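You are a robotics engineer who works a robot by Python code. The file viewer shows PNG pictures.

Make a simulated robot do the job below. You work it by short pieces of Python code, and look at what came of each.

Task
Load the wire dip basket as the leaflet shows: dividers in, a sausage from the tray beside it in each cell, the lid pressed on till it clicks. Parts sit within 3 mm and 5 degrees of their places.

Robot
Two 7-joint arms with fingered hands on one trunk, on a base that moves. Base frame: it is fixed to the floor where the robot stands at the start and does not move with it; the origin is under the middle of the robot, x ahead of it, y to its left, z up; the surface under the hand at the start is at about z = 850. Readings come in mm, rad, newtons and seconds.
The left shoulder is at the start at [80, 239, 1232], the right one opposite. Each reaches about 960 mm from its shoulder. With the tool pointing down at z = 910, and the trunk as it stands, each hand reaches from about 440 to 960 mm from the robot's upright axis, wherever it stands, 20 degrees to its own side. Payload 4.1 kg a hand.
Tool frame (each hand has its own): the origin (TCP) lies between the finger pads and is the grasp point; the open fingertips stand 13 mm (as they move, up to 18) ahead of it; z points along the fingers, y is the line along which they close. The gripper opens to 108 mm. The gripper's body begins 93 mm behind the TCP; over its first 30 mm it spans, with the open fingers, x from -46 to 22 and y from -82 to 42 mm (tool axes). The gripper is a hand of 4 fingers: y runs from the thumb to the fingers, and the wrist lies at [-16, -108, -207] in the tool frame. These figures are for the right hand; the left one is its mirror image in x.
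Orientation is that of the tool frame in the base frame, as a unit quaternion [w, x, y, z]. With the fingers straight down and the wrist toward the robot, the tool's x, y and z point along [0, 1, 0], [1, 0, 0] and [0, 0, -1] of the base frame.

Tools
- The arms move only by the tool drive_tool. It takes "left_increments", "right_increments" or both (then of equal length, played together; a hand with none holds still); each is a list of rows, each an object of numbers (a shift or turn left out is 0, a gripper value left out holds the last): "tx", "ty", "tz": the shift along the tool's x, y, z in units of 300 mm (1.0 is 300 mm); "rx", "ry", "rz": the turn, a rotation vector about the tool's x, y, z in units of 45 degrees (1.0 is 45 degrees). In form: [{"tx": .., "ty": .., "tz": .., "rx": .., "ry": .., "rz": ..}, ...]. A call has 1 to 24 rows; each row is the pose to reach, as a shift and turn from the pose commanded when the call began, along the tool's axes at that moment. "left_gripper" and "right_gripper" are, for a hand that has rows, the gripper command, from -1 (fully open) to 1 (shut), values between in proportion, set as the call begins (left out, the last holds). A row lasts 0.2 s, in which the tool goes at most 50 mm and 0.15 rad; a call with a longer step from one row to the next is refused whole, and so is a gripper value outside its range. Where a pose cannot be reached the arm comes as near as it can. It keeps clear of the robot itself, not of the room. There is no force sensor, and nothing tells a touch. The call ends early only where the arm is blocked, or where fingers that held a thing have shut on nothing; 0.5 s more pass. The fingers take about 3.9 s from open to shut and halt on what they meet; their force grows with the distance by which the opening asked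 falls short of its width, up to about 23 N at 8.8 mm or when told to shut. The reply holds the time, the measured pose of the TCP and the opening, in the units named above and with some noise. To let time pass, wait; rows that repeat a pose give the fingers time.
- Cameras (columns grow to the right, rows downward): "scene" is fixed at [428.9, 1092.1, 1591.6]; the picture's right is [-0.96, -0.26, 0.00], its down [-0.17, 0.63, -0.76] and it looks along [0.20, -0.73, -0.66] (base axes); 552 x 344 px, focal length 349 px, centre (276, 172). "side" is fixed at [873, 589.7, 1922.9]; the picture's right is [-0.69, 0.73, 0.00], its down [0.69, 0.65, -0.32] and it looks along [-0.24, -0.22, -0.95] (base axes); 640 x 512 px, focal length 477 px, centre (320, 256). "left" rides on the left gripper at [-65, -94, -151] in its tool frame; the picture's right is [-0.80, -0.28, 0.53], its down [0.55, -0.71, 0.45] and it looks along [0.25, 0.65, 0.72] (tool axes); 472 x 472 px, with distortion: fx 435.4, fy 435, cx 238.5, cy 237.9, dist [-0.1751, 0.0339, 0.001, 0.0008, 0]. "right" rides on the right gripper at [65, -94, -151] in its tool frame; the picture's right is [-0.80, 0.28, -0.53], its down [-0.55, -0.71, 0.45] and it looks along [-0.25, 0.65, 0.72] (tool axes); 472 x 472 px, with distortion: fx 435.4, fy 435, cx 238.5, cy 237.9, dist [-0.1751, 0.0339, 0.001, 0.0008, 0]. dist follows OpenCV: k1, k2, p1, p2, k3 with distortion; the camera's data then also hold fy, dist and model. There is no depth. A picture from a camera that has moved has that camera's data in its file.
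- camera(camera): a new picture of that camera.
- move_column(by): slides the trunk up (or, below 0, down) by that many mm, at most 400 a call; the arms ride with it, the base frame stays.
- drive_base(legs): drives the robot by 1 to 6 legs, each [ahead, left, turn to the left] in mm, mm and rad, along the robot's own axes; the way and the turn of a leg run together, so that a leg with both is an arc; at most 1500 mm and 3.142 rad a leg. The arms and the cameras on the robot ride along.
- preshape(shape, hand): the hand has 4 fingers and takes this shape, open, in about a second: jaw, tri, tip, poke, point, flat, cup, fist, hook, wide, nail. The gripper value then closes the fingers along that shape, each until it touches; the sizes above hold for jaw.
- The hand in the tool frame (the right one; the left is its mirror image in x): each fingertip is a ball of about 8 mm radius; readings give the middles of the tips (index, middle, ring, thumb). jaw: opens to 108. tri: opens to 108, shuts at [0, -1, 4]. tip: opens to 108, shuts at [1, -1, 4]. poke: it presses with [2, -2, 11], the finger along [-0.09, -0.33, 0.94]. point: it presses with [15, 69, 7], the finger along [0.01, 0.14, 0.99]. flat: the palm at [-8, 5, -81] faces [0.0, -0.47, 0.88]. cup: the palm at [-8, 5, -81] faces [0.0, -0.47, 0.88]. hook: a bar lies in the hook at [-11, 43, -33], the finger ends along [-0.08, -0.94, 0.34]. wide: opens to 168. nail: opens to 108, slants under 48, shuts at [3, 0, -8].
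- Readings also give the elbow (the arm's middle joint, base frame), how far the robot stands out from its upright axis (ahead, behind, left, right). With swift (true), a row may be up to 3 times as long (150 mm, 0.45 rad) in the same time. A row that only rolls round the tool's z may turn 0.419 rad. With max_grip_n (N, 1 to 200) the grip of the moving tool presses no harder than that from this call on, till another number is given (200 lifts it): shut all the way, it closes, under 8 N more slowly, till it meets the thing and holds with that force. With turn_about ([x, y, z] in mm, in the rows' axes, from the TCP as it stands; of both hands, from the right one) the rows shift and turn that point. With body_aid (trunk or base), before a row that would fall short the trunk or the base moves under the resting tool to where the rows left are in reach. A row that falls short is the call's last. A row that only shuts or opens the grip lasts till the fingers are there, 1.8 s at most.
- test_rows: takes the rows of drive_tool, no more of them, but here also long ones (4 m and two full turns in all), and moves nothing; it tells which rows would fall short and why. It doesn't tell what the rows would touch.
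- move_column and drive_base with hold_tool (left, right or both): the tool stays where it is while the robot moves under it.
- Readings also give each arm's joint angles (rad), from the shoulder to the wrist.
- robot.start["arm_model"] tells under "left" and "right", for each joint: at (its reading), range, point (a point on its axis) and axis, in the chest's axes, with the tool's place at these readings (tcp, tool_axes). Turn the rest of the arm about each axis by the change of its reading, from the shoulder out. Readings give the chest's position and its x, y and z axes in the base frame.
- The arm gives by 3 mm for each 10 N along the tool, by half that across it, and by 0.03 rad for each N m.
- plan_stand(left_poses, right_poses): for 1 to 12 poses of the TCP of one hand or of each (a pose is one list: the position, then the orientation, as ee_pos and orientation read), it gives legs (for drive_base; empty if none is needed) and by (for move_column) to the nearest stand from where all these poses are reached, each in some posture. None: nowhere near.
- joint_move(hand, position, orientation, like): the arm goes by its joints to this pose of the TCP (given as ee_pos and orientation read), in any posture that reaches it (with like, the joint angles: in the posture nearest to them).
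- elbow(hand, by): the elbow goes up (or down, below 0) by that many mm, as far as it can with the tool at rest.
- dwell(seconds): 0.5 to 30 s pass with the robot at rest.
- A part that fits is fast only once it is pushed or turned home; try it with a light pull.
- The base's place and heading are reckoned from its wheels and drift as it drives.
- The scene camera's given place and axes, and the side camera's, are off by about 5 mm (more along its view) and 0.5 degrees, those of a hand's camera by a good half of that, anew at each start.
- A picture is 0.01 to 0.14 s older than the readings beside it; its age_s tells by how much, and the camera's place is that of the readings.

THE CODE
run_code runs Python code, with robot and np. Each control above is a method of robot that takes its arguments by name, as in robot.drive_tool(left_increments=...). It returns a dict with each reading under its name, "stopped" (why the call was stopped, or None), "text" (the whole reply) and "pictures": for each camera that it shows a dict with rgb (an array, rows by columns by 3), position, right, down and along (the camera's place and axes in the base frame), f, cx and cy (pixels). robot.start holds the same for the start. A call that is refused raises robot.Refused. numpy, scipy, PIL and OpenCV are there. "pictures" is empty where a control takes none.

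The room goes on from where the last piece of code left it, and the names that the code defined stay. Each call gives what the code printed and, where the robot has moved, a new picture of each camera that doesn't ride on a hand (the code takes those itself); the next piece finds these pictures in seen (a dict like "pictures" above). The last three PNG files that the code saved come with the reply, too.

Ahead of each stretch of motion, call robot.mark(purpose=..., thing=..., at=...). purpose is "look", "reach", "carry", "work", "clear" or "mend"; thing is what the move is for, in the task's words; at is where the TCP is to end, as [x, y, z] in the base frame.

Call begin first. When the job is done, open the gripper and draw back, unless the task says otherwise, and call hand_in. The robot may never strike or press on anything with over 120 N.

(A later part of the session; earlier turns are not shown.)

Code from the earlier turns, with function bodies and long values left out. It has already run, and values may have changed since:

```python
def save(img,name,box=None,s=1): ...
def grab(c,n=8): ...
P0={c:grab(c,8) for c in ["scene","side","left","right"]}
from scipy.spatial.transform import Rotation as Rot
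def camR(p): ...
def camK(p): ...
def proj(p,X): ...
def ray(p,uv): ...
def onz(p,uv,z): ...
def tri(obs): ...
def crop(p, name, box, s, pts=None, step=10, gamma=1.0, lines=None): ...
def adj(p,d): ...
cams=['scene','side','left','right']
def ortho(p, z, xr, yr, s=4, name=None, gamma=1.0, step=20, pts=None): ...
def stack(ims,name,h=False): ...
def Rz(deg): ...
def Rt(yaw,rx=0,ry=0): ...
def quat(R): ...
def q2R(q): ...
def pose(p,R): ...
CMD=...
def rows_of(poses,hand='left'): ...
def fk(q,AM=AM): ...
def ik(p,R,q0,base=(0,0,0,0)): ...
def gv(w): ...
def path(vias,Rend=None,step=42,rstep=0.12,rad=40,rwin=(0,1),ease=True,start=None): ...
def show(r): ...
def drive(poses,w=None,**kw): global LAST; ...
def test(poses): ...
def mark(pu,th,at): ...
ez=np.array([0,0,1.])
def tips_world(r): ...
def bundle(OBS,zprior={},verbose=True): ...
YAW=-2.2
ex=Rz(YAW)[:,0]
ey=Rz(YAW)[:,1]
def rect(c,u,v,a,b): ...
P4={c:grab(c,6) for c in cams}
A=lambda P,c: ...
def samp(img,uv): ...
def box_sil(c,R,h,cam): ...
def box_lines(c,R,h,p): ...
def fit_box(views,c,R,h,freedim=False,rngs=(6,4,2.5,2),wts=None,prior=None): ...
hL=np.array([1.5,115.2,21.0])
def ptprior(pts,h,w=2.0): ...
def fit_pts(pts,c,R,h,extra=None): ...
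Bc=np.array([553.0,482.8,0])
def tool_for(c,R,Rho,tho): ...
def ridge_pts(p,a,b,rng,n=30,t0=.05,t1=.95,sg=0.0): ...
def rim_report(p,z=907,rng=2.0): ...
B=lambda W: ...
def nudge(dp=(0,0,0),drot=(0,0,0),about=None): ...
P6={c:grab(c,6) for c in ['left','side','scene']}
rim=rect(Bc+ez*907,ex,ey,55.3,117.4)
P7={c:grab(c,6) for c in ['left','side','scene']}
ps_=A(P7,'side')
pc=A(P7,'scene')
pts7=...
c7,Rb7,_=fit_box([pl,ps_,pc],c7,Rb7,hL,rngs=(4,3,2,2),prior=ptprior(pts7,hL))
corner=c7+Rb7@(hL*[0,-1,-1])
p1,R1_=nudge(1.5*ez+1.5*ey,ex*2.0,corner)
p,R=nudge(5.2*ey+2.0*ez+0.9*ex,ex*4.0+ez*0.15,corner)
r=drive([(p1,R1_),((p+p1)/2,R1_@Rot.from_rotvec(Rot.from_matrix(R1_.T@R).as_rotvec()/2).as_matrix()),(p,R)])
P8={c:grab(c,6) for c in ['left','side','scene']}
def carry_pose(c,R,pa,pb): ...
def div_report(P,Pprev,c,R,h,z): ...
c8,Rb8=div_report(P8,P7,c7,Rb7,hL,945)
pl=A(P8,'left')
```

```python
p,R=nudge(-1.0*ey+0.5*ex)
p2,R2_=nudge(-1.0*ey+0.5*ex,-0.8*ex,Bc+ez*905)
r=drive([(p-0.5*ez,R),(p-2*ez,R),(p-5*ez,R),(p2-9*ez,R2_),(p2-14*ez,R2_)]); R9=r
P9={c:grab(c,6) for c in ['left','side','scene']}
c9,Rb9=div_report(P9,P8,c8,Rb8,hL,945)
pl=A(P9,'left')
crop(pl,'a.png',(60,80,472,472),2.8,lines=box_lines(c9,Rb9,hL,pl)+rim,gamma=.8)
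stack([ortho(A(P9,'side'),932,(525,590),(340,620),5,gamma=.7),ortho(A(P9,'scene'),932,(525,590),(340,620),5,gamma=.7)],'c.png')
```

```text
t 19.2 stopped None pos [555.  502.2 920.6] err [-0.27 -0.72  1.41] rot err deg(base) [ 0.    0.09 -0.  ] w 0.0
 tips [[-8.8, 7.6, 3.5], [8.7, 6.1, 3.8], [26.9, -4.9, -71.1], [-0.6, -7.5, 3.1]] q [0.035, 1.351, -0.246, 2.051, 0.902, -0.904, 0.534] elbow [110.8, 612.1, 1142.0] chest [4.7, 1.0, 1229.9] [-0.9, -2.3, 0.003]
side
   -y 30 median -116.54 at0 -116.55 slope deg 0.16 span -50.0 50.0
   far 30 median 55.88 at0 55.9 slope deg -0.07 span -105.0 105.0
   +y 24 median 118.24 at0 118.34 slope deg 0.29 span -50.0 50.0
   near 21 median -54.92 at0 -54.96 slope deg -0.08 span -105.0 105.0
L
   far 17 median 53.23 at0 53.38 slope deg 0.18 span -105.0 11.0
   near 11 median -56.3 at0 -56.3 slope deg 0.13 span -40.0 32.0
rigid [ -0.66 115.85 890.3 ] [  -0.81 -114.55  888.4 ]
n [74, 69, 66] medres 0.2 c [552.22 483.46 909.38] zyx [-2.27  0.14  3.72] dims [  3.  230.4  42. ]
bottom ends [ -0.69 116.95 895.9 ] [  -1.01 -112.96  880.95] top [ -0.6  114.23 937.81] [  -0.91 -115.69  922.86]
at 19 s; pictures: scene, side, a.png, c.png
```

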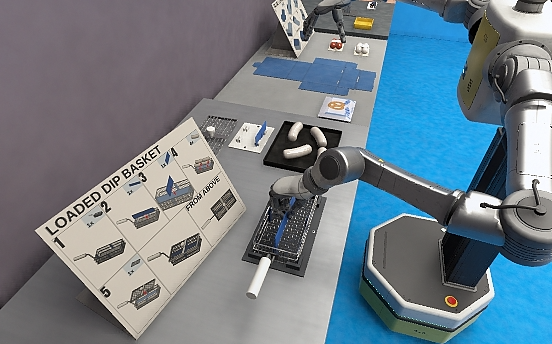

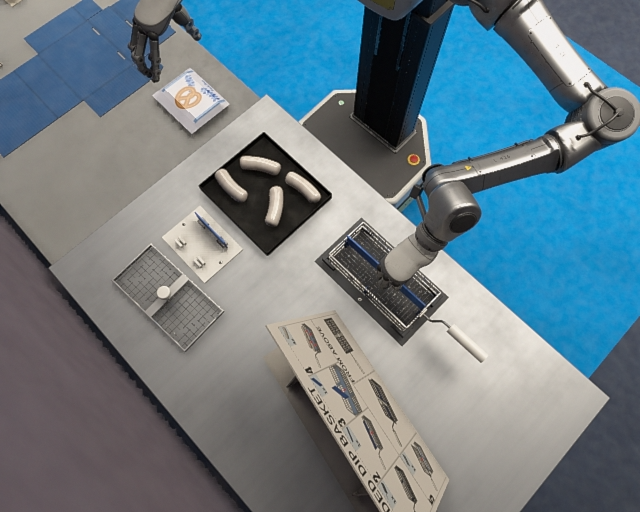

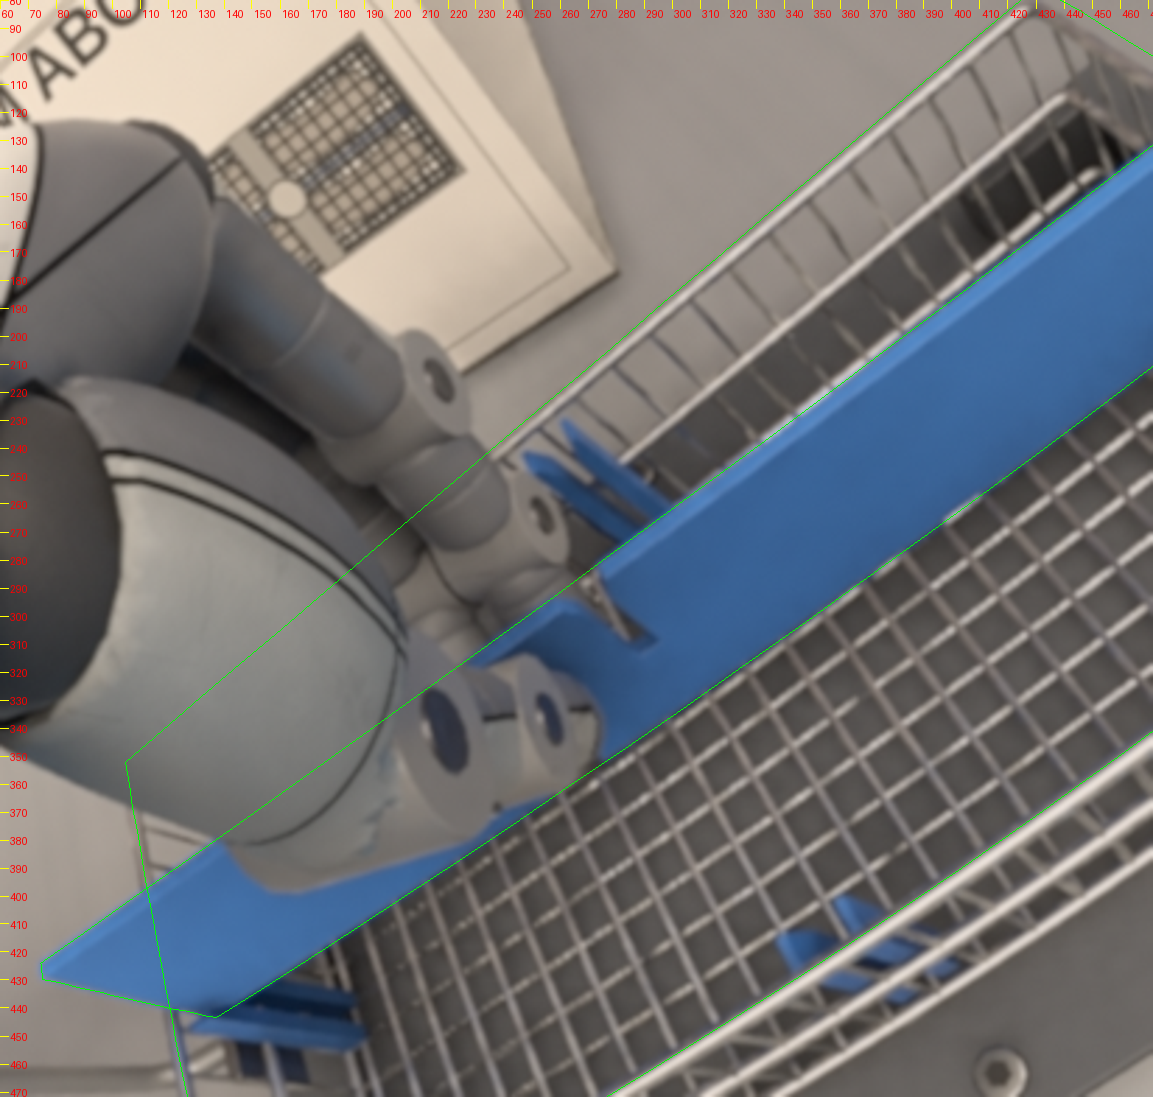

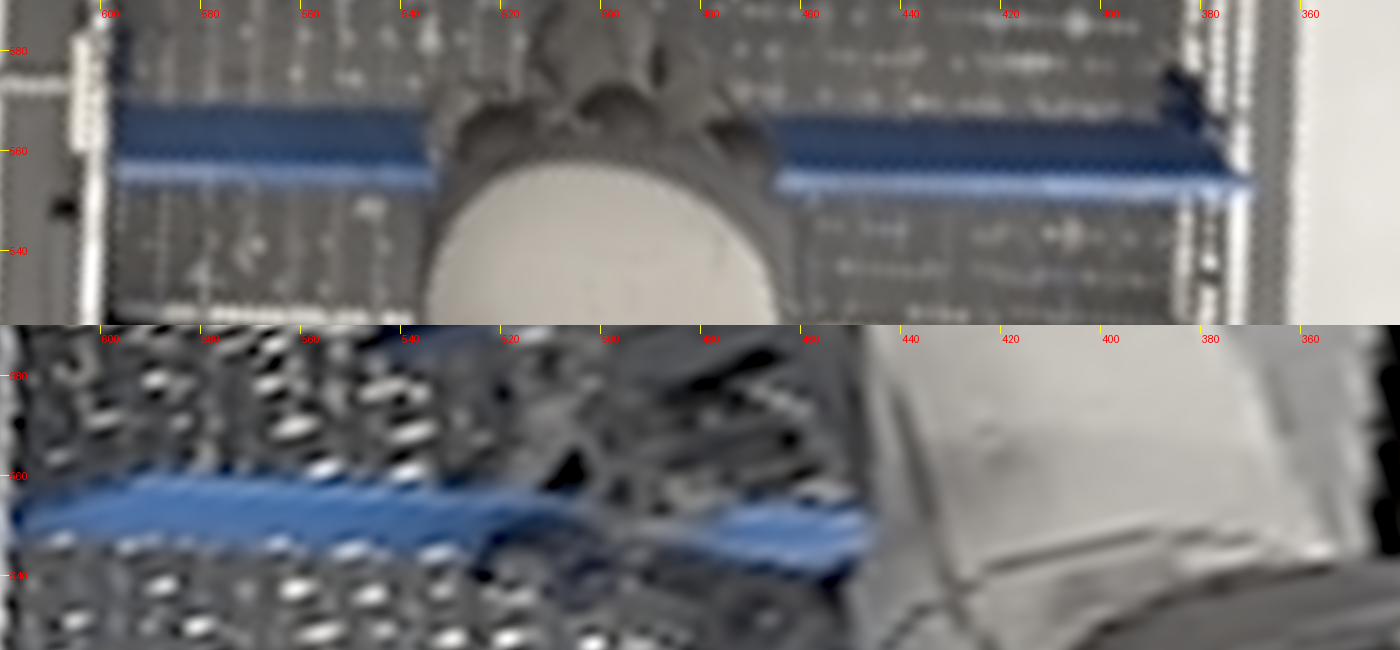

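```python
mark('carry','long divider',Bc+ey*19+ez*891)
pa,Ra=nudge(-0.8*ey,-1.2*ex,Bc+ez*902)
pb,Rb=nudge(-1.0*ey,-2.4*ex,Bc+ez*902)
r=drive([(pa-1*ez,Ra),(pb-4*ez,Rb),(pb-9*ez,Rb),(pb-15*ez,Rb),(pb-21*ez,Rb),(pb-26*ez,Rb),(pb-29*ez,Rb)]); R10=r
P10={c:grab(c,6) for c in ['left','side','scene']}
c10,Rb10=div_report(P10,P8,c8,Rb8,hL,945)
pl=A(P10,'left')
crop(pl,'a.png',(60,60,472,472),2.8,lines=box_lines(c10,Rb10,hL,pl),gamma=.8)
stack([ortho(A(P10,'side'),902,(525,590),(340,620),5,gamma=.7),ortho(A(P10,'scene'),902,(525,590),(340,620),5,gamma=.7)],'c.png')
```

```text
t 21.1 stopped None pos [554.6 501.4 891.7] err [-0.65 -1.22  2.37] rot err deg(base) [-0.03 -0.01 -0.21] w 0.0
 tips [[-10.1, 7.0, 3.4], [8.7, 6.1, 3.8], [26.9, -4.9, -71.1], [-0.6, -7.5, 3.1]] q [0.024, 1.3, -0.271, 2.007, 0.897, -0.857, 0.508] elbow [105.7, 603.0, 1120.2] chest [4.8, 1.5, 1229.9] [-0.9, -2.3, 0.003]
side
   -y 30 median -118.08 at0 -118.08 slope deg -0.04 span -50.0 50.0
   far 27 median 55.11 at0 55.13 slope deg 0.13 span -105.0 105.0
   +y 25 median 116.68 at0 116.7 slope deg -0.07 span -50.0 50.0
   near 21 median -55.81 at0 -55.8 slope deg 0.03 span -105.0 105.0
L
   far 17 median 52.81 at0 53.24 slope deg 0.46 span -104.0 76.0
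   near 12 median -56.82 at0 -56.77 slope deg 0.35 span -47.0 32.0
rigid [ -0.39 113.03 857.09] [  -0.87 -117.24  864.69]
n [71, 58, 55] medres 0.21 c [551.95 481.2  881.07] zyx [-2.77  0.34 -0.03] dims [  3.  230.4  42. ]
bottom ends [  0.04 113.54 860.01] [  -2.25 -116.85  860.14] top [  0.28 113.56 902.01] [  -2.01 -116.83  902.14]
at 21 s; pictures: scene, side, a.png, c.png
```

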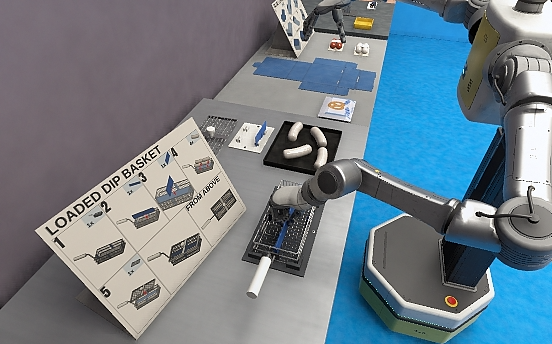

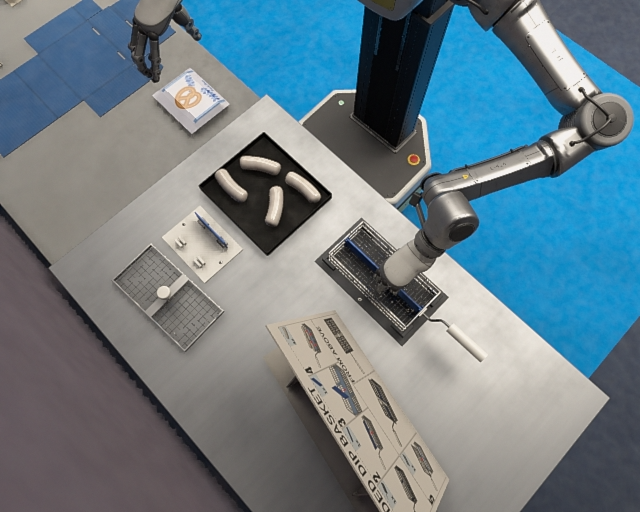

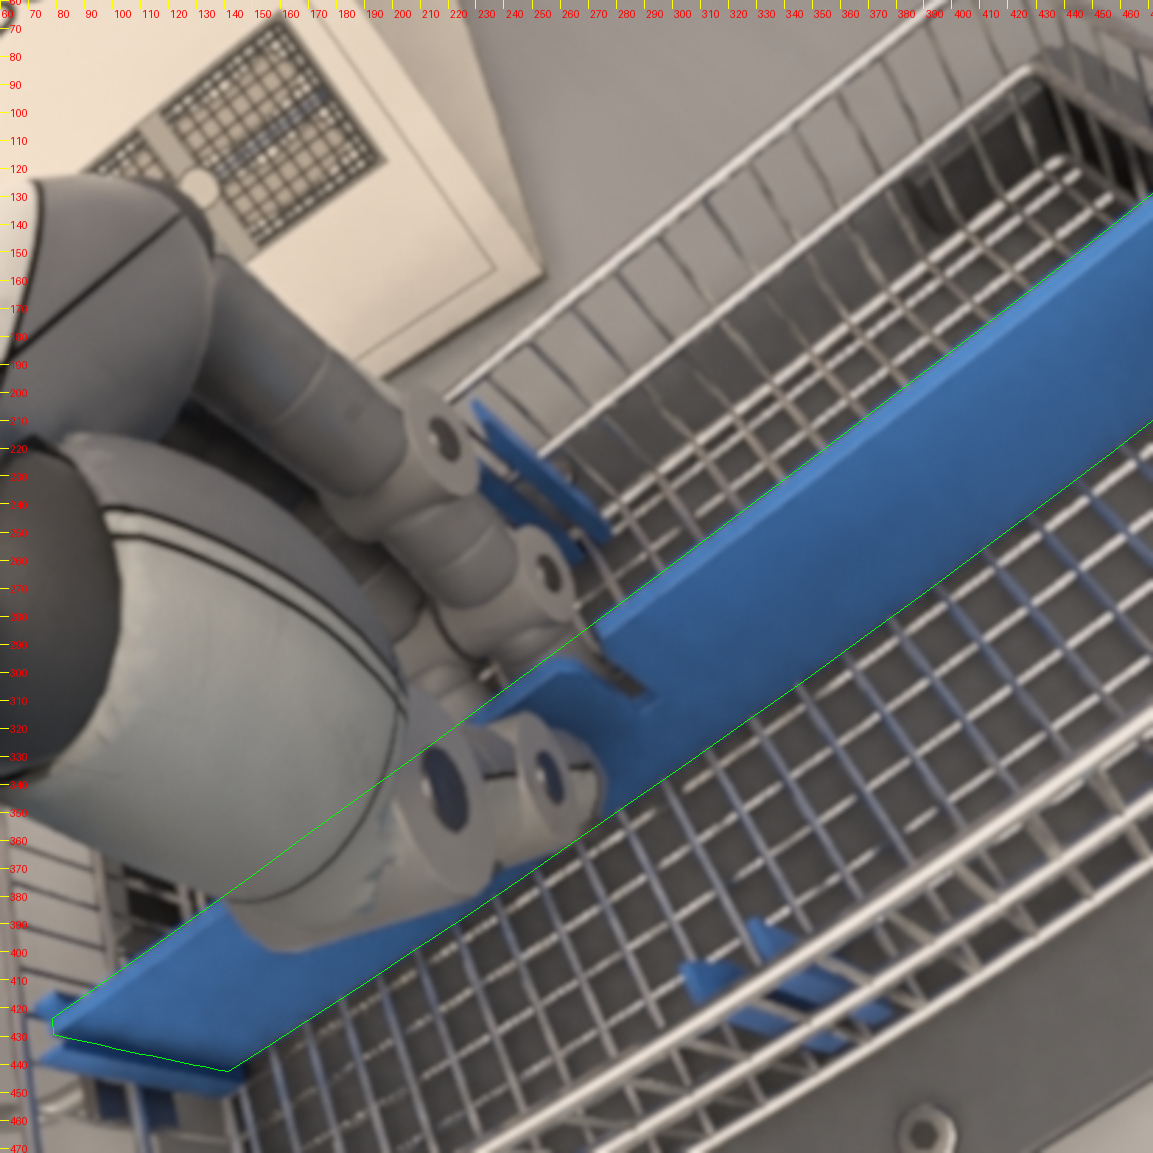

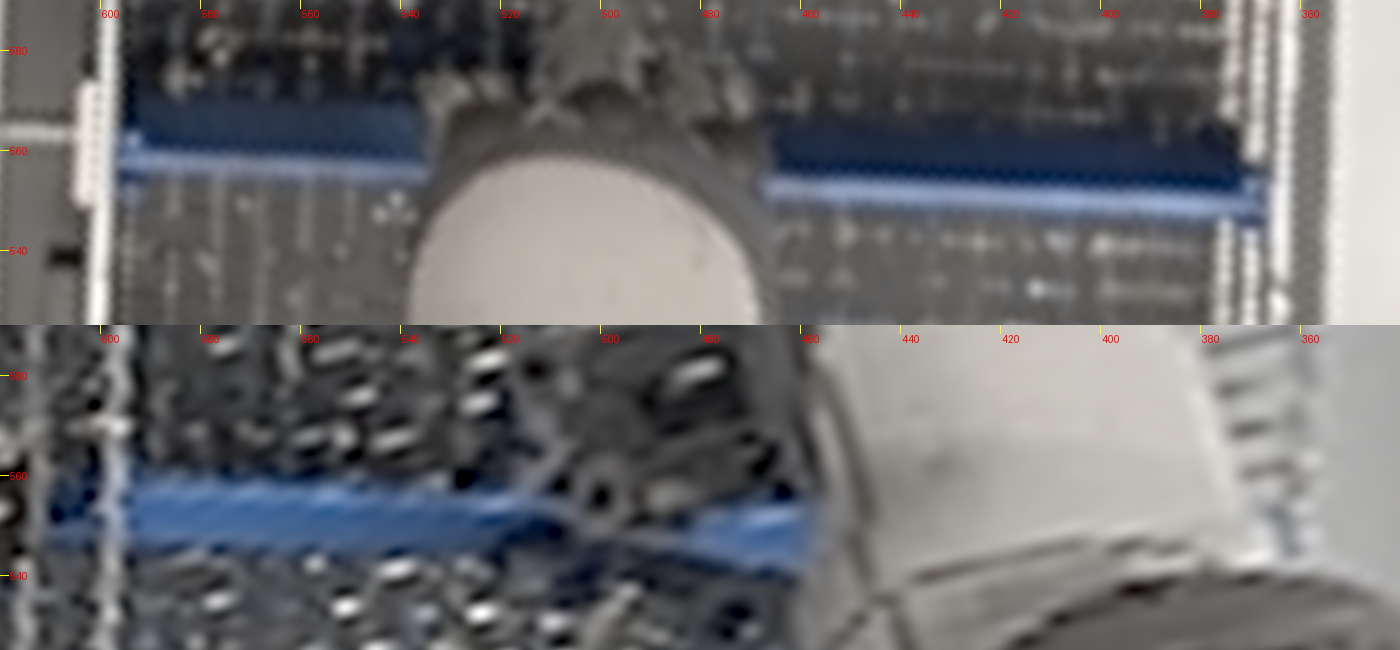

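```python
p,R=CMD['left']
mark('work','long divider',p-2*ez)
r=drive([(p-2*ez,R)])
Pa={c:grab(c,3) for c in ['left','side','scene']}
_=div_report(Pa,P10,c10,Rb10,hL,0)
mark('clear','long divider',p+ez*70)
r=drive([CMD['left']],28)
Sc=np.array([744.6,116.1,0])
Rg=Rt(YAW-4.0)
g=Sc-ey*25
mark('reach','short divider',g+ez*888)
ps=path([p+ez*75,[575,310,975],g+ez*965,g+ez*918],Rg,rad=[(35,60),110,(70,28)],step=42,rwin=(0.1,0.9))
if test(ps): r=drive(ps); R11=r
P11={c:grab(c,6) for c in cams}
hS=np.array([1.5,53.0,21.0])
pl=A(P11,'left')
crop(pl,'a.png',(60,120,472,472),2.8,lines=box_lines(Sc+ez*876.5,Rz(YAW),hS,pl),gamma=.8)
ortho(A(P11,'side'),903,(480,630),(340,630),4,'b.png',gamma=.7)
crop(A(P11,'scene'),'c.png',(235,160,345,285),8)
```

```text
t 21.8 stopped None pos [554.1 501.7 890.2] err [-1.15 -0.92  2.87] rot err deg(base) [ 0.04 -0.1  -0.2 ] w 0.0
 tips [[-10.1, 7.0, 3.4], [8.7, 6.1, 3.8], [26.9, -4.9, -71.1], [-0.6, -7.5, 3.1]] q [0.021, 1.3, -0.269, 2.007, 0.895, -0.853, 0.506] elbow [103.6, 605.6, 1120.0] chest [4.6, 1.3, 1229.9] [-0.9, -2.3, 0.003]
side
   -y 30 median -118.08 at0 -118.08 slope deg -0.04 span -50.0 50.0
   far 27 median 55.12 at0 55.14 slope deg 0.13 span -105.0 105.0
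   +y 25 median 116.68 at0 116.68 slope deg -0.1 span -50.0 50.0
   near 21 median -55.8 at0 -55.8 slope deg 0.04 span -105.0 105.0
L
   far 16 median 52.16 at0 52.43 slope deg 0.3 span -104.0 46.0
   near 12 median -56.84 at0 -56.79 slope deg 0.33 span -47.0 32.0
rigid [ -0.3  113.78 858.36] [  -2.59 -116.6   858.65]
n [71, 54, 54] medres 0.16 c [551.25 481.02 880.4 ] zyx [-2.61 -0.51 -0.12] dims [  3.  230.4  42. ]
bottom ends [ -0.68 113.3  859.16] [  -2.31 -117.09  859.64] top [ -1.05 113.4  901.16] [  -2.69 -117.    901.64]
t 23.5 stopped None pos [554.4 501.4 889.8] err [-0.85 -1.22  2.47] rot err deg(base) [ 0.04 -0.1  -0.2 ] w 27.4
 tips [[-9.8, 20.9, 4.5], [9.3, 22.2, 4.1], [27.5, -8.3, -60.3], [0.7, -21.6, 2.8]] q [0.023, 1.299, -0.271, 2.007, 0.894, -0.855, 0.506] elbow [105.7, 607.6, 1121.7] chest [4.7, 1.5, 1229.9] [-0.9, -2.3, 0.003]
17 every row is in reach
t 27.9 stopped None pos [742.4  91.3 919.8] err [-1.24  0.18  1.8 ] rot err deg(base) [ 0.25  0.07 -0.12] w 27.9
 tips [[-9.2, 22.5, 4.0], [9.3, 22.2, 4.1], [27.5, -8.3, -60.3], [0.7, -21.6, 2.8]] q [0.923, 0.522, -0.881, 1.616, 0.525, -1.374, 0.946] elbow [403.1, 355.5, 1051.6] chest [5.6, -0.3, 1228.7] [-0.9, -2.3, 0.003]
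at 28 s; pictures: scene, side, a.png, b.png, c.png
```

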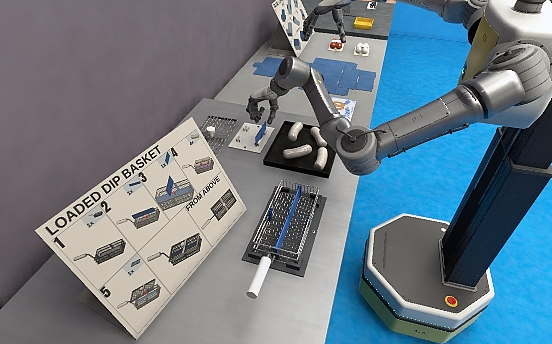

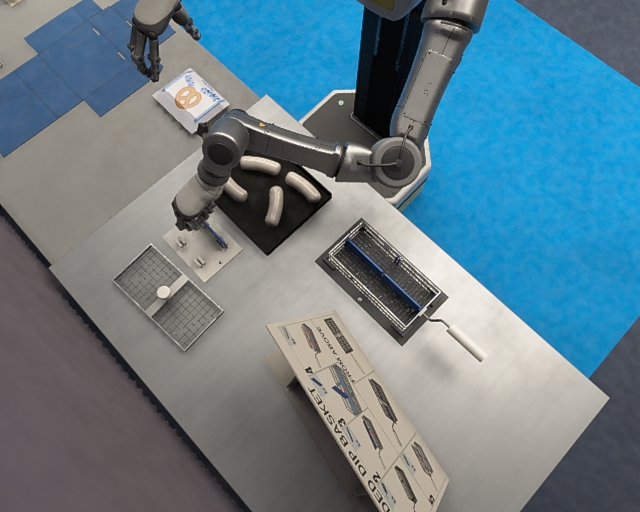

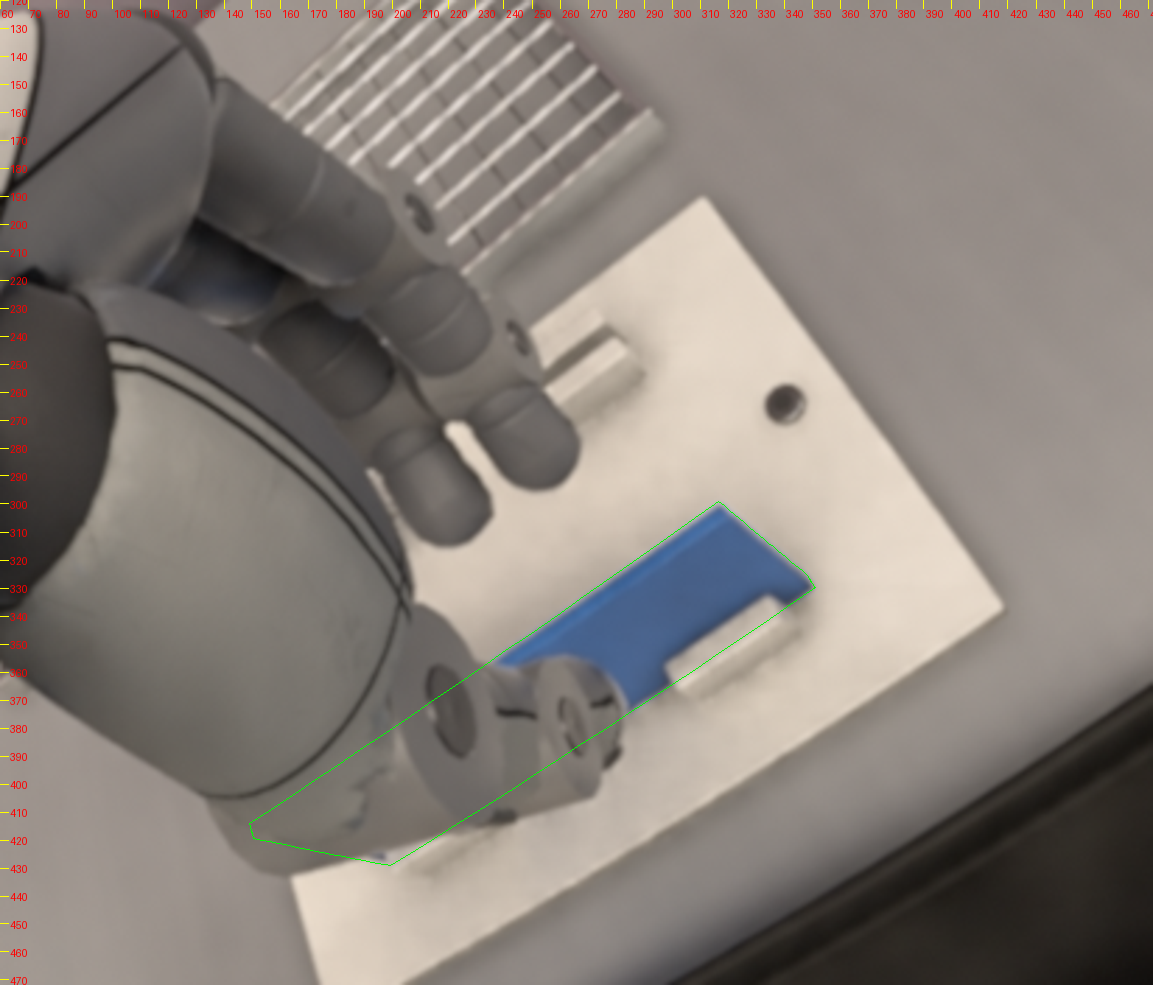

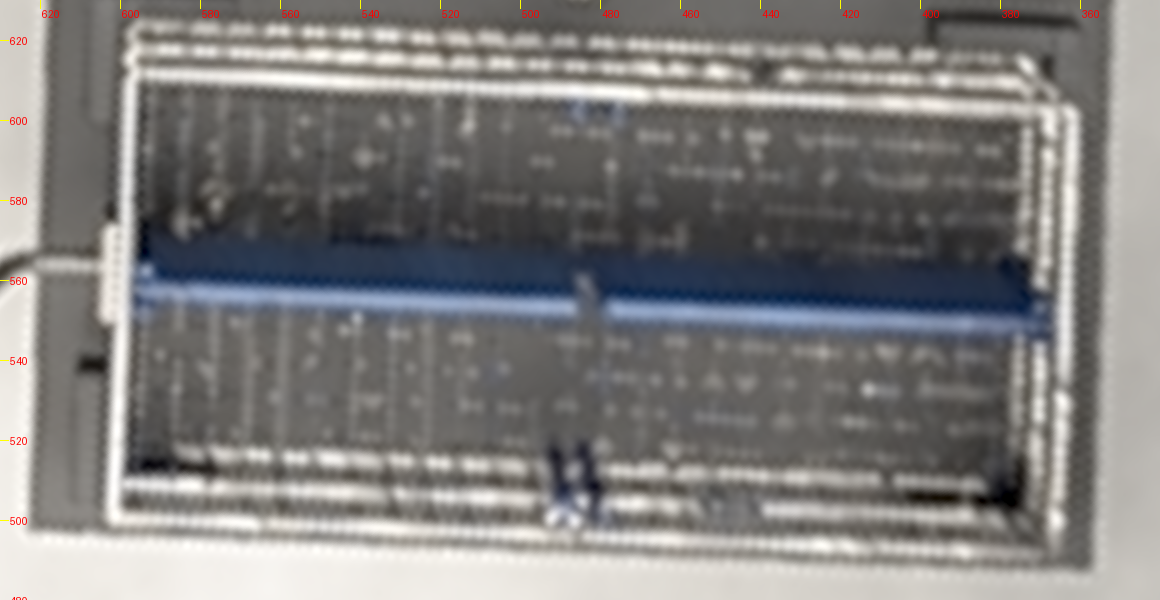

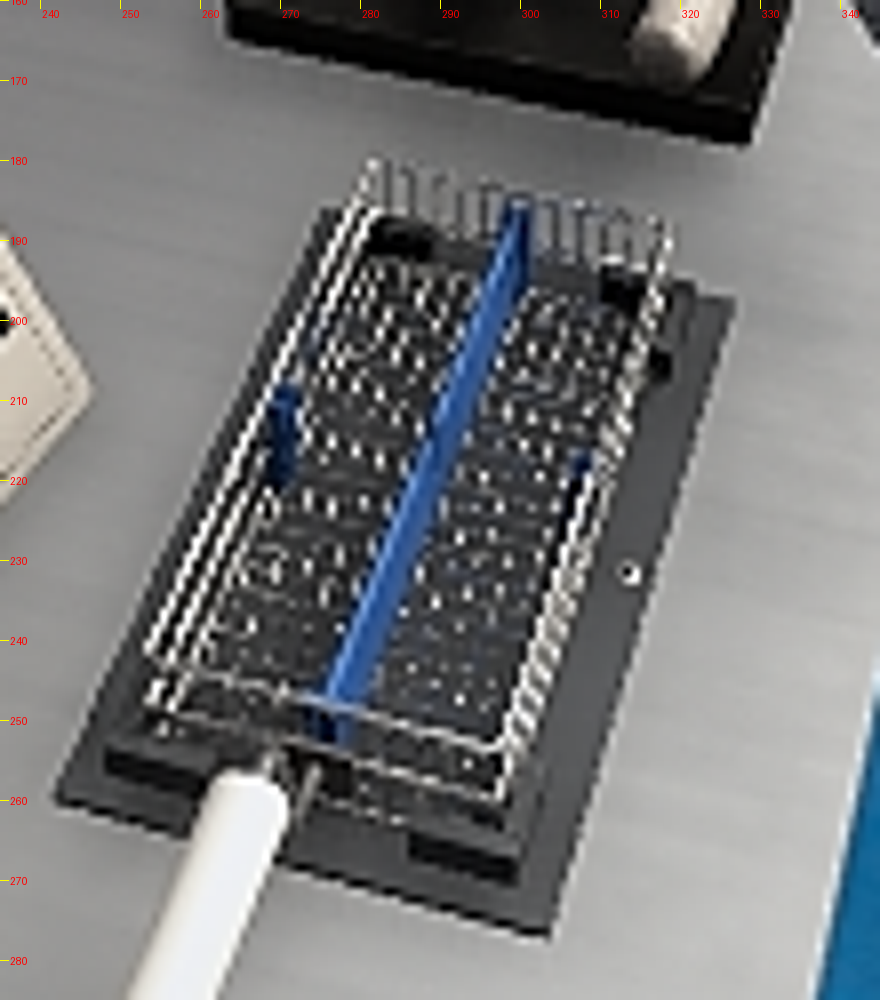

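```python
print(tri([(A(P0,'side'),(450,327.5)),(A(P0,'scene'),(265.5,259))]),tri([(A(P0,'side'),(484,358)),(A(P0,'scene'),(252,295))]))
OFF=np.array([0.8,0.2,-1.3])
r=drive(path([g+ez*887.5+OFF+0.3*ex],step=14),20); R12=r
P12={c:grab(c,4) for c in cams}
r=drive([CMD['left']],0,max_grip_n=15)
mark('carry','short divider',Bc-ex*25+ez*892)
r=drive(path([CMD['left'][0]+ez*40],step=14)); R13=r
P13={c:grab(c,6) for c in cams}
pl=A(P13,'left')
cS,RS=carry_pose(Sc+ez*876.5,Rz(YAW),A(P12,'left'),pl)
stack([crop(A(P12,'left'),None,(90,220,360,440),3,lines=box_lines(Sc+ez*876.5,Rz(YAW),hS,A(P12,'left')),gamma=.8),crop(pl,None,(90,220,360,440),3,lines=box_lines(cS,RS,hS,pl),gamma=.8)],'a.png')
crop(A(P13,'right'),'b.png',(0,60,160,260),5,lines=box_lines(cS,RS,hS,A(P13,'right')))
stack([crop(A(P13,'side'),None,(165,190,245,270),8,lines=box_lines(cS,RS,hS,A(P13,'side'))),crop(A(P13,'scene'),None,(230,80,300,155),9,lines=box_lines(cS,RS,hS,A(P13,'scene')))],'c.png',True)
```

```text
(array([561.56, 662.89, 946.09]), [array([-0.,  0.]), array([ 0., -0.])]) (array([562.98, 751.37, 945.45]), [array([-0. ,  0.1]), array([ 0.1, -0. ])])
t 29.0 stopped None pos [744.9  91.1 888.1] err [ 0.16 -0.21  1.9 ] rot err deg(base) [ 0.25  0.07 -0.12] w 20.2
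 tips [[-10.1, 15.4, 3.5], [9.9, 16.7, 2.2], [27.5, -8.3, -60.3], [-0.2, -13.9, 2.0]] q [0.887, 0.503, -0.901, 1.573, 0.485, -1.316, 0.944] elbow [394.7, 354.4, 1039.4] chest [5.6, -0.4, 1228.8] [-0.9, -2.3, 0.003]
t 30.7 stopped None pos [745.2  91.2 888.5] err [ 0.46 -0.11  2.3 ] rot err deg(base) [ 0.09  0.08 -0.12] w 0.0
 tips [[-11.4, 7.2, 5.0], [10.5, 6.4, 3.4], [26.8, -6.7, -64.6], [-1.4, -7.3, 2.6]] q [0.887, 0.503, -0.901, 1.574, 0.483, -1.316, 0.946] elbow [394.7, 354.4, 1039.4] chest [5.7, -0.3, 1228.7] [-0.9, -2.3, 0.003]
t 32.0 stopped None pos [742.7  90.3 928.3] err [-2.04 -1.01  2.1 ] rot err deg(base) [ 0.25  0.07 -0.29] w 0.0
 tips [[-10.7, 6.5, 5.4], [9.5, 6.3, 4.4], [26.9, -5.4, -71.0], [-1.4, -7.3, 2.6]] q [0.927, 0.518, -0.866, 1.623, 0.527, -1.393, 0.939] elbow [402.4, 356.4, 1051.5] chest [5.5, -0.4, 1228.7] [-0.9, -2.3, 0.003]
at 32 s; pictures: scene, side, a.png, b.png, c.png
```

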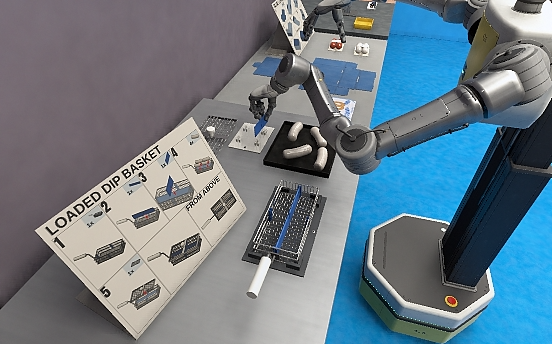

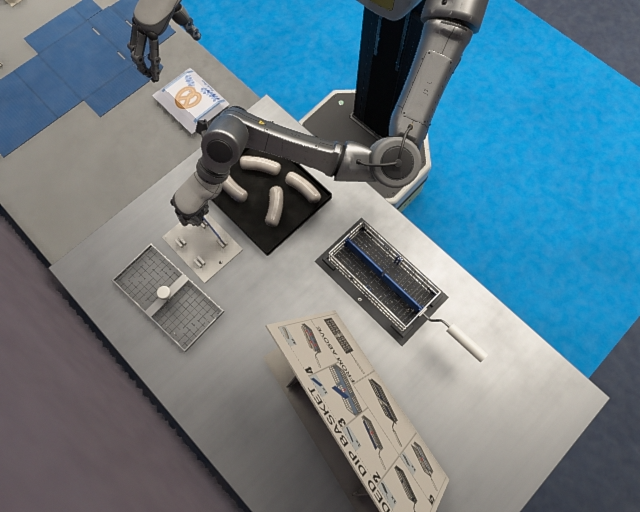

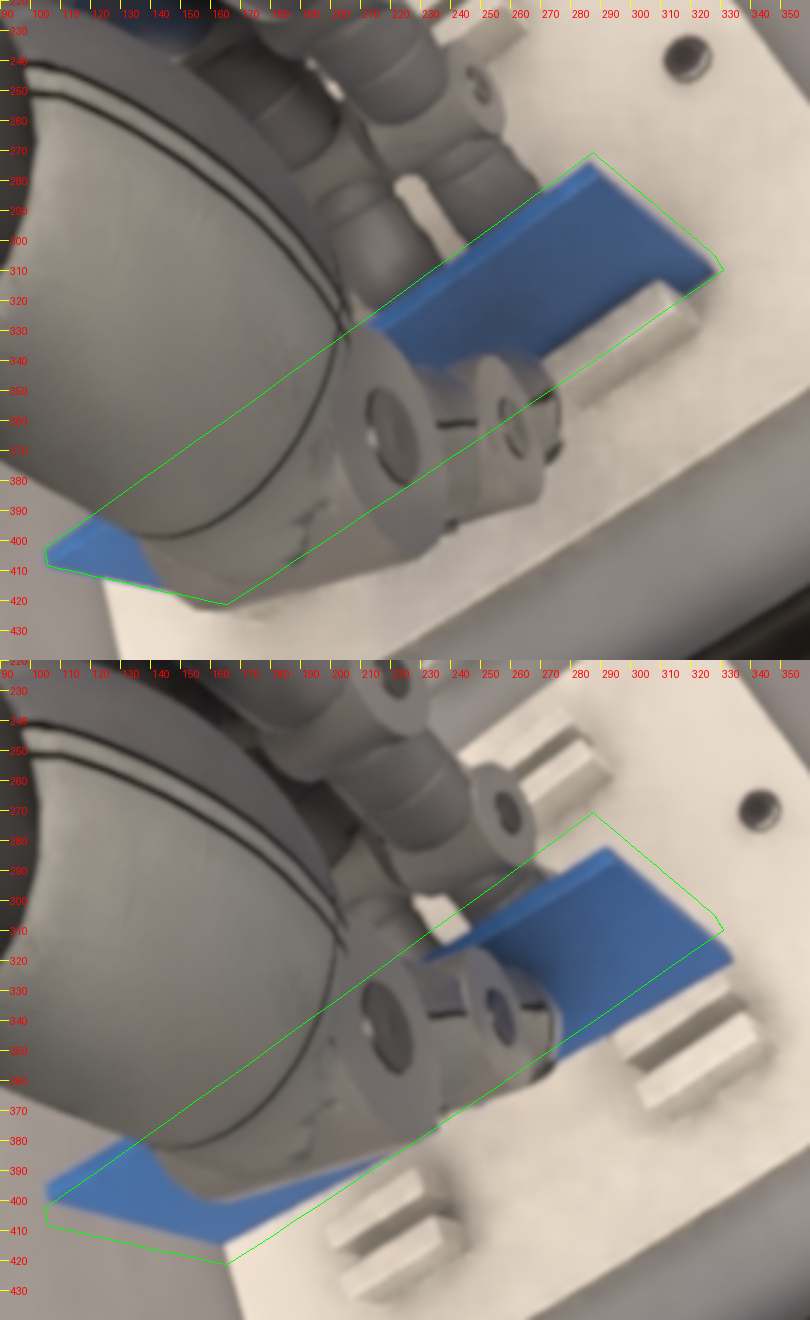

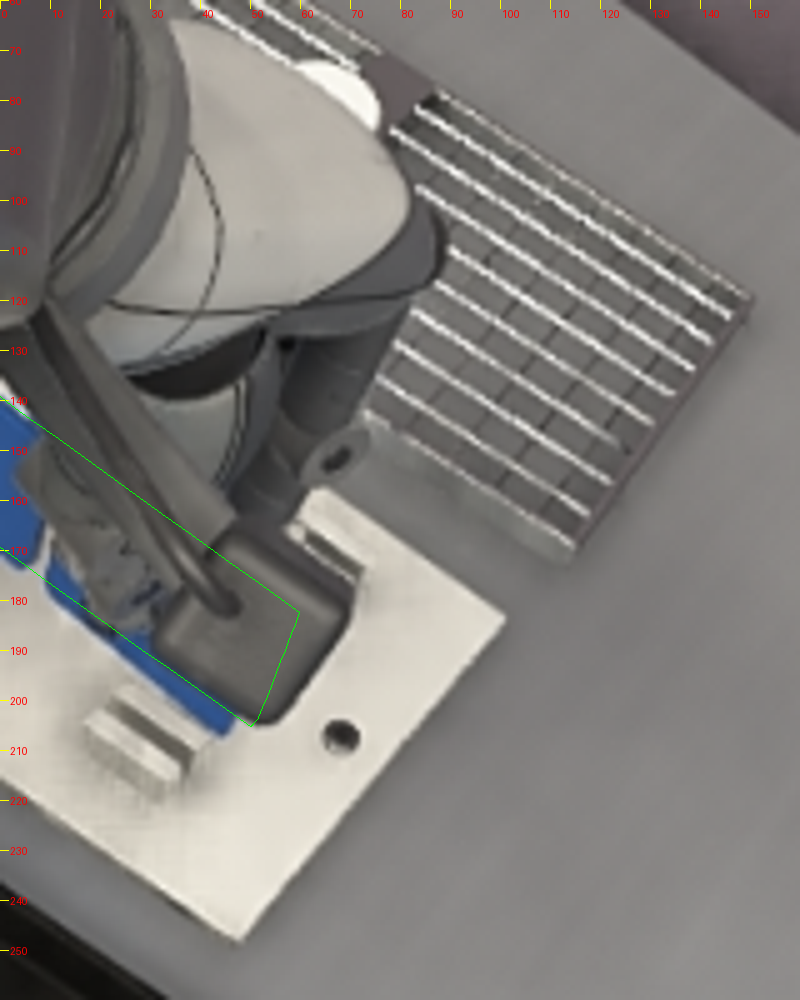

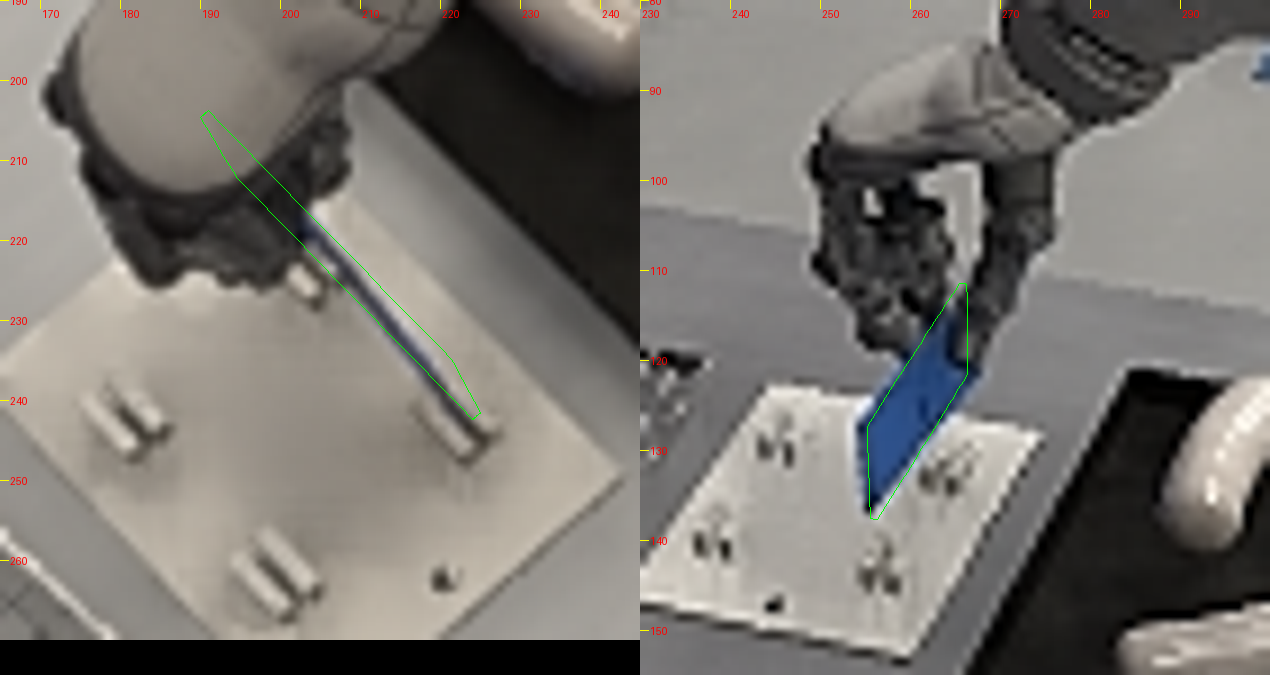

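```python
p12=A(P12,'left');p11=A(P11,'left')
for nm,p,uv,z in [('-top far',p12,(286.7,273.3),897.5),('-top near',p12,(290,278.5),897.5),('-bot',p12,(328.7,311),855.5),('+top near',p12,(105.3,409),897.5),('-top far',p11,(317,300.5),897.5),('-bot',p11,(350.5,330),855.5),('-top',A(P0,'right'),(49.2,201.3),897.5)]:
    print(nm,(onz(p,uv,z)-Sc)@Rz(YAW))
hS=np.array([1.5,52.5,21.0])
ps_=A(P13,'side');pc=A(P13,'scene');pr=A(P13,'right')
pts13=[(pl,(1,-1,1),(291.7,281.8)),(pl,(-1,-1,-1),(335,320)),(pl,(-1,1,1),(105.3,400.3)),(pl,(1,1,1),(105,394.3)),(pl,(-1,1,-1),(164,415.2)),(ps_,(0,1,-1),(223.4,242.8)),(pr,(-1,-1,-1),(45,207.6)),(pc,(0,1,-1),(255.4,137)),(pc,(0,1,1),(254.3,126.5))]
c13,Rb13=fit_pts(pts13,cS,RS,hS)
c13,Rb13,_=fit_box([pl,ps_,pc,pr],c13,Rb13,hS,rngs=(3,2,2),prior=ptprior(pts13,hS))
Rh=CMD['left'][1]
print('in hand',Rh.T@(c13-R13['left_ee_pos']))
crop(pl,'a.png',(90,220,360,440),3,lines=box_lines(c13,Rb13,hS,pl),gamma=.8)
stack([crop(ps_,None,(165,190,245,270),8,lines=box_lines(c13,Rb13,hS,ps_)),crop(pc,None,(230,80,300,155),9,lines=box_lines(c13,Rb13,hS,pc))],'c.png',True)
for nm,p,rg in [('side',ps_,1.6),('scene',pc,1.3)]:
    print(nm);rim_report(p,907,rg)
```

```text
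-top far [  0.86 -52.15 897.5 ]
-top near [ -2.08 -52.26 897.5 ]
-bot [ -1.14 -51.76 855.5 ]
+top near [ -1.46  53.5  897.5 ]
-top far [  0.77 -52.75 897.5 ]
-bot [ -1.33 -52.71 855.5 ]
-top [  1.15 -53.62 897.5 ]
c [743.07 113.88 914.03] zyx [-7.13  0.53  0.07] res [ 0.2 -0.3 -0.3  0.7 -0.1  0.  -0.4  0.2  0.3 -0.1 -0.1  0.2  1.3  0.4 -0.4  0.5  0.2  0.7]
n [38, 0, 45, 13] medres 0.29 c [743.09 113.96 913.92] zyx [-7.16  0.64  0.06] dims [  3. 105.  42.]
in hand [23.56 -2.17 14.38]
side
   -y 30 median -118.11 at0 -118.09 slope deg -0.07 span -50.0 50.0
   far 30 median 55.1 at0 55.12 slope deg 0.11 span -105.0 105.0
   +y 26 median 116.65 at0 116.67 slope deg -0.09 span -50.0 50.0
   near 29 median -55.76 at0 -55.76 slope deg 0.05 span -105.0 105.0
scene
   -y 7 median -117.77 at0 -116.9 slope deg 2.87 span -26.0 49.0
   far 30 median 54.45 at0 54.46 slope deg 0.18 span -105.0 105.0
   +y 29 median 117.76 at0 117.71 slope deg 0.03 span -50.0 50.0
   near 21 median -56.38 at0 -56.44 slope deg 0.14 span -105.0 105.0
at 32 s; pictures: a.png, c.png
```

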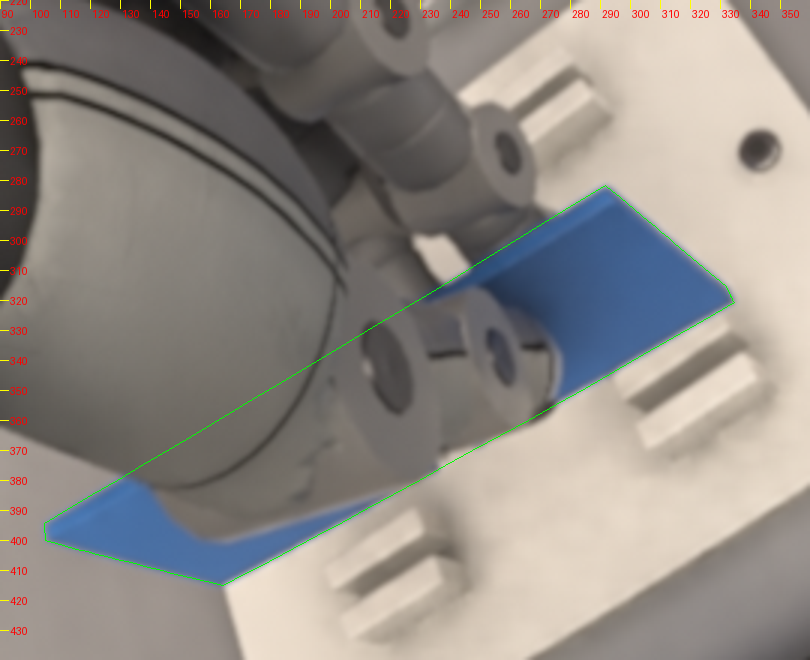

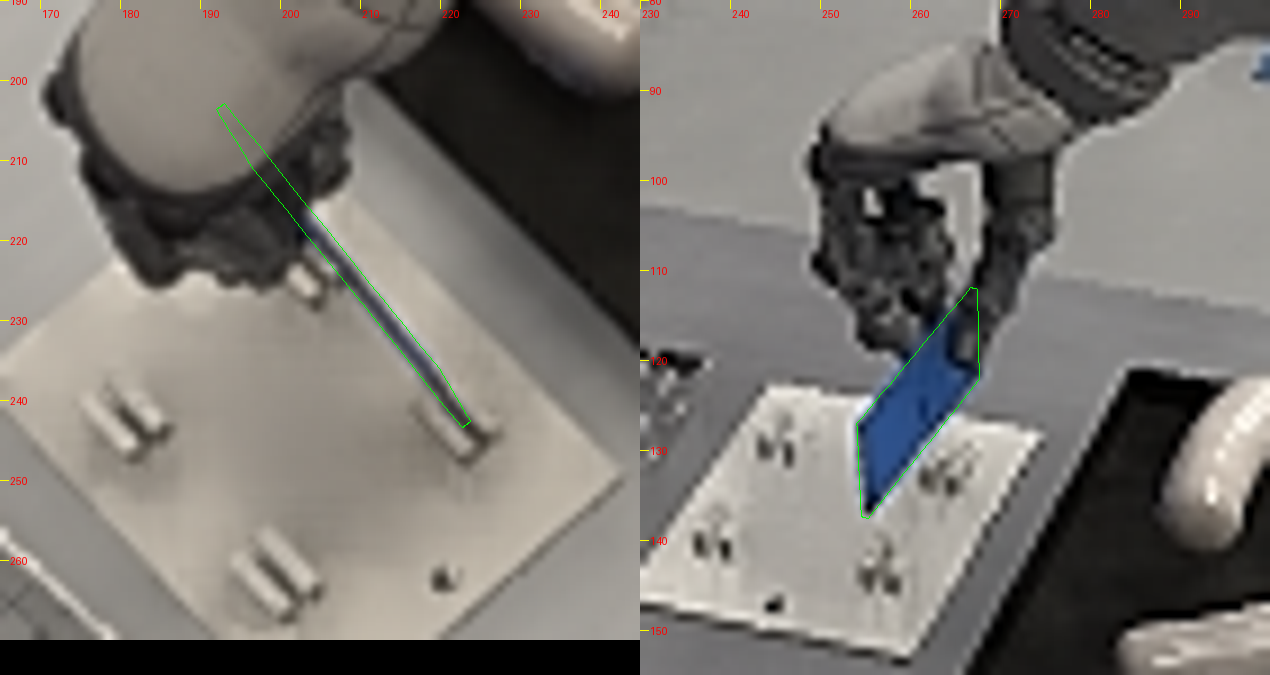

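```python
hS=np.array([1.5,52.8,21.0])
Bc=Bc-0.7*ex-0.2*ey; YAW=-2.3; ex=Rz(YAW)[:,0]; ey=Rz(YAW)[:,1]
rim=rect(Bc+ez*907,ex,ey,55.3,117.4)
Rho=CMD['left'][1].T@Rot.from_euler('ZYX',[-7.0,1.5,0.0],degrees=True).as_matrix()
tho=np.array([24.3,-1.2,13.0])
pT,RT=tool_for(Bc+ez*(916+21),Rz(YAW-90),Rho,tho)
print(pT)
p0=CMD['left'][0]
OFF=np.array([0.4,0.2,-1.5])
ps=path([p0+[-15,15,45],[560,330,985],pT+[0,-8,32],pT+OFF],RT,rad=[35,100,(50,22)],step=40,rstep=0.135,rwin=(0.02,0.95))
if test(ps): r=drive(ps); R14=r
P14={c:grab(c,6) for c in ['left','side','scene']}
pl=A(P14,'left');ps_=A(P14,'side');pc=A(P14,'scene')
c14,Rb14=carry_pose(c13,Rb13,A(P13,'left'),pl)
print(B(c14),Rot.from_matrix(Rb14).as_euler('ZYX',degrees=True))
crop(pl,'a.png',(60,120,472,472),2.8,lines=box_lines(c14,Rb14,hS,pl)+rim,gamma=.8)
crop(ps_,'b.png',(320,210,460,340),8,gamma=.8)
crop(pc,'c.png',(235,140,345,285),8,gamma=.8)
```

```text
[527.98 482.4  950.04]
19 every row is in reach
t 37.0 stopped None pos [526.4 482.7 951.3] err [-1.98  0.1   2.76] rot err deg(base) [ 0.12 -0.16  0.01] w 0.0
 tips [[-9.7, 6.1, 5.2], [9.5, 6.3, 4.4], [26.9, -5.4, -71.0], [-1.4, -7.3, 2.6]] q [0.461, 1.332, -0.339, 1.616, 2.037, -1.515, -1.321] elbow [199.6, 595.4, 1165.6] chest [5.3, 1.1, 1230.8] [-0.9, -2.3, 0.003]
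[ -1.85   0.21 939.29] [-92.4   -0.89   0.02]
at 37 s; pictures: scene, side, a.png, b.png, c.png
```

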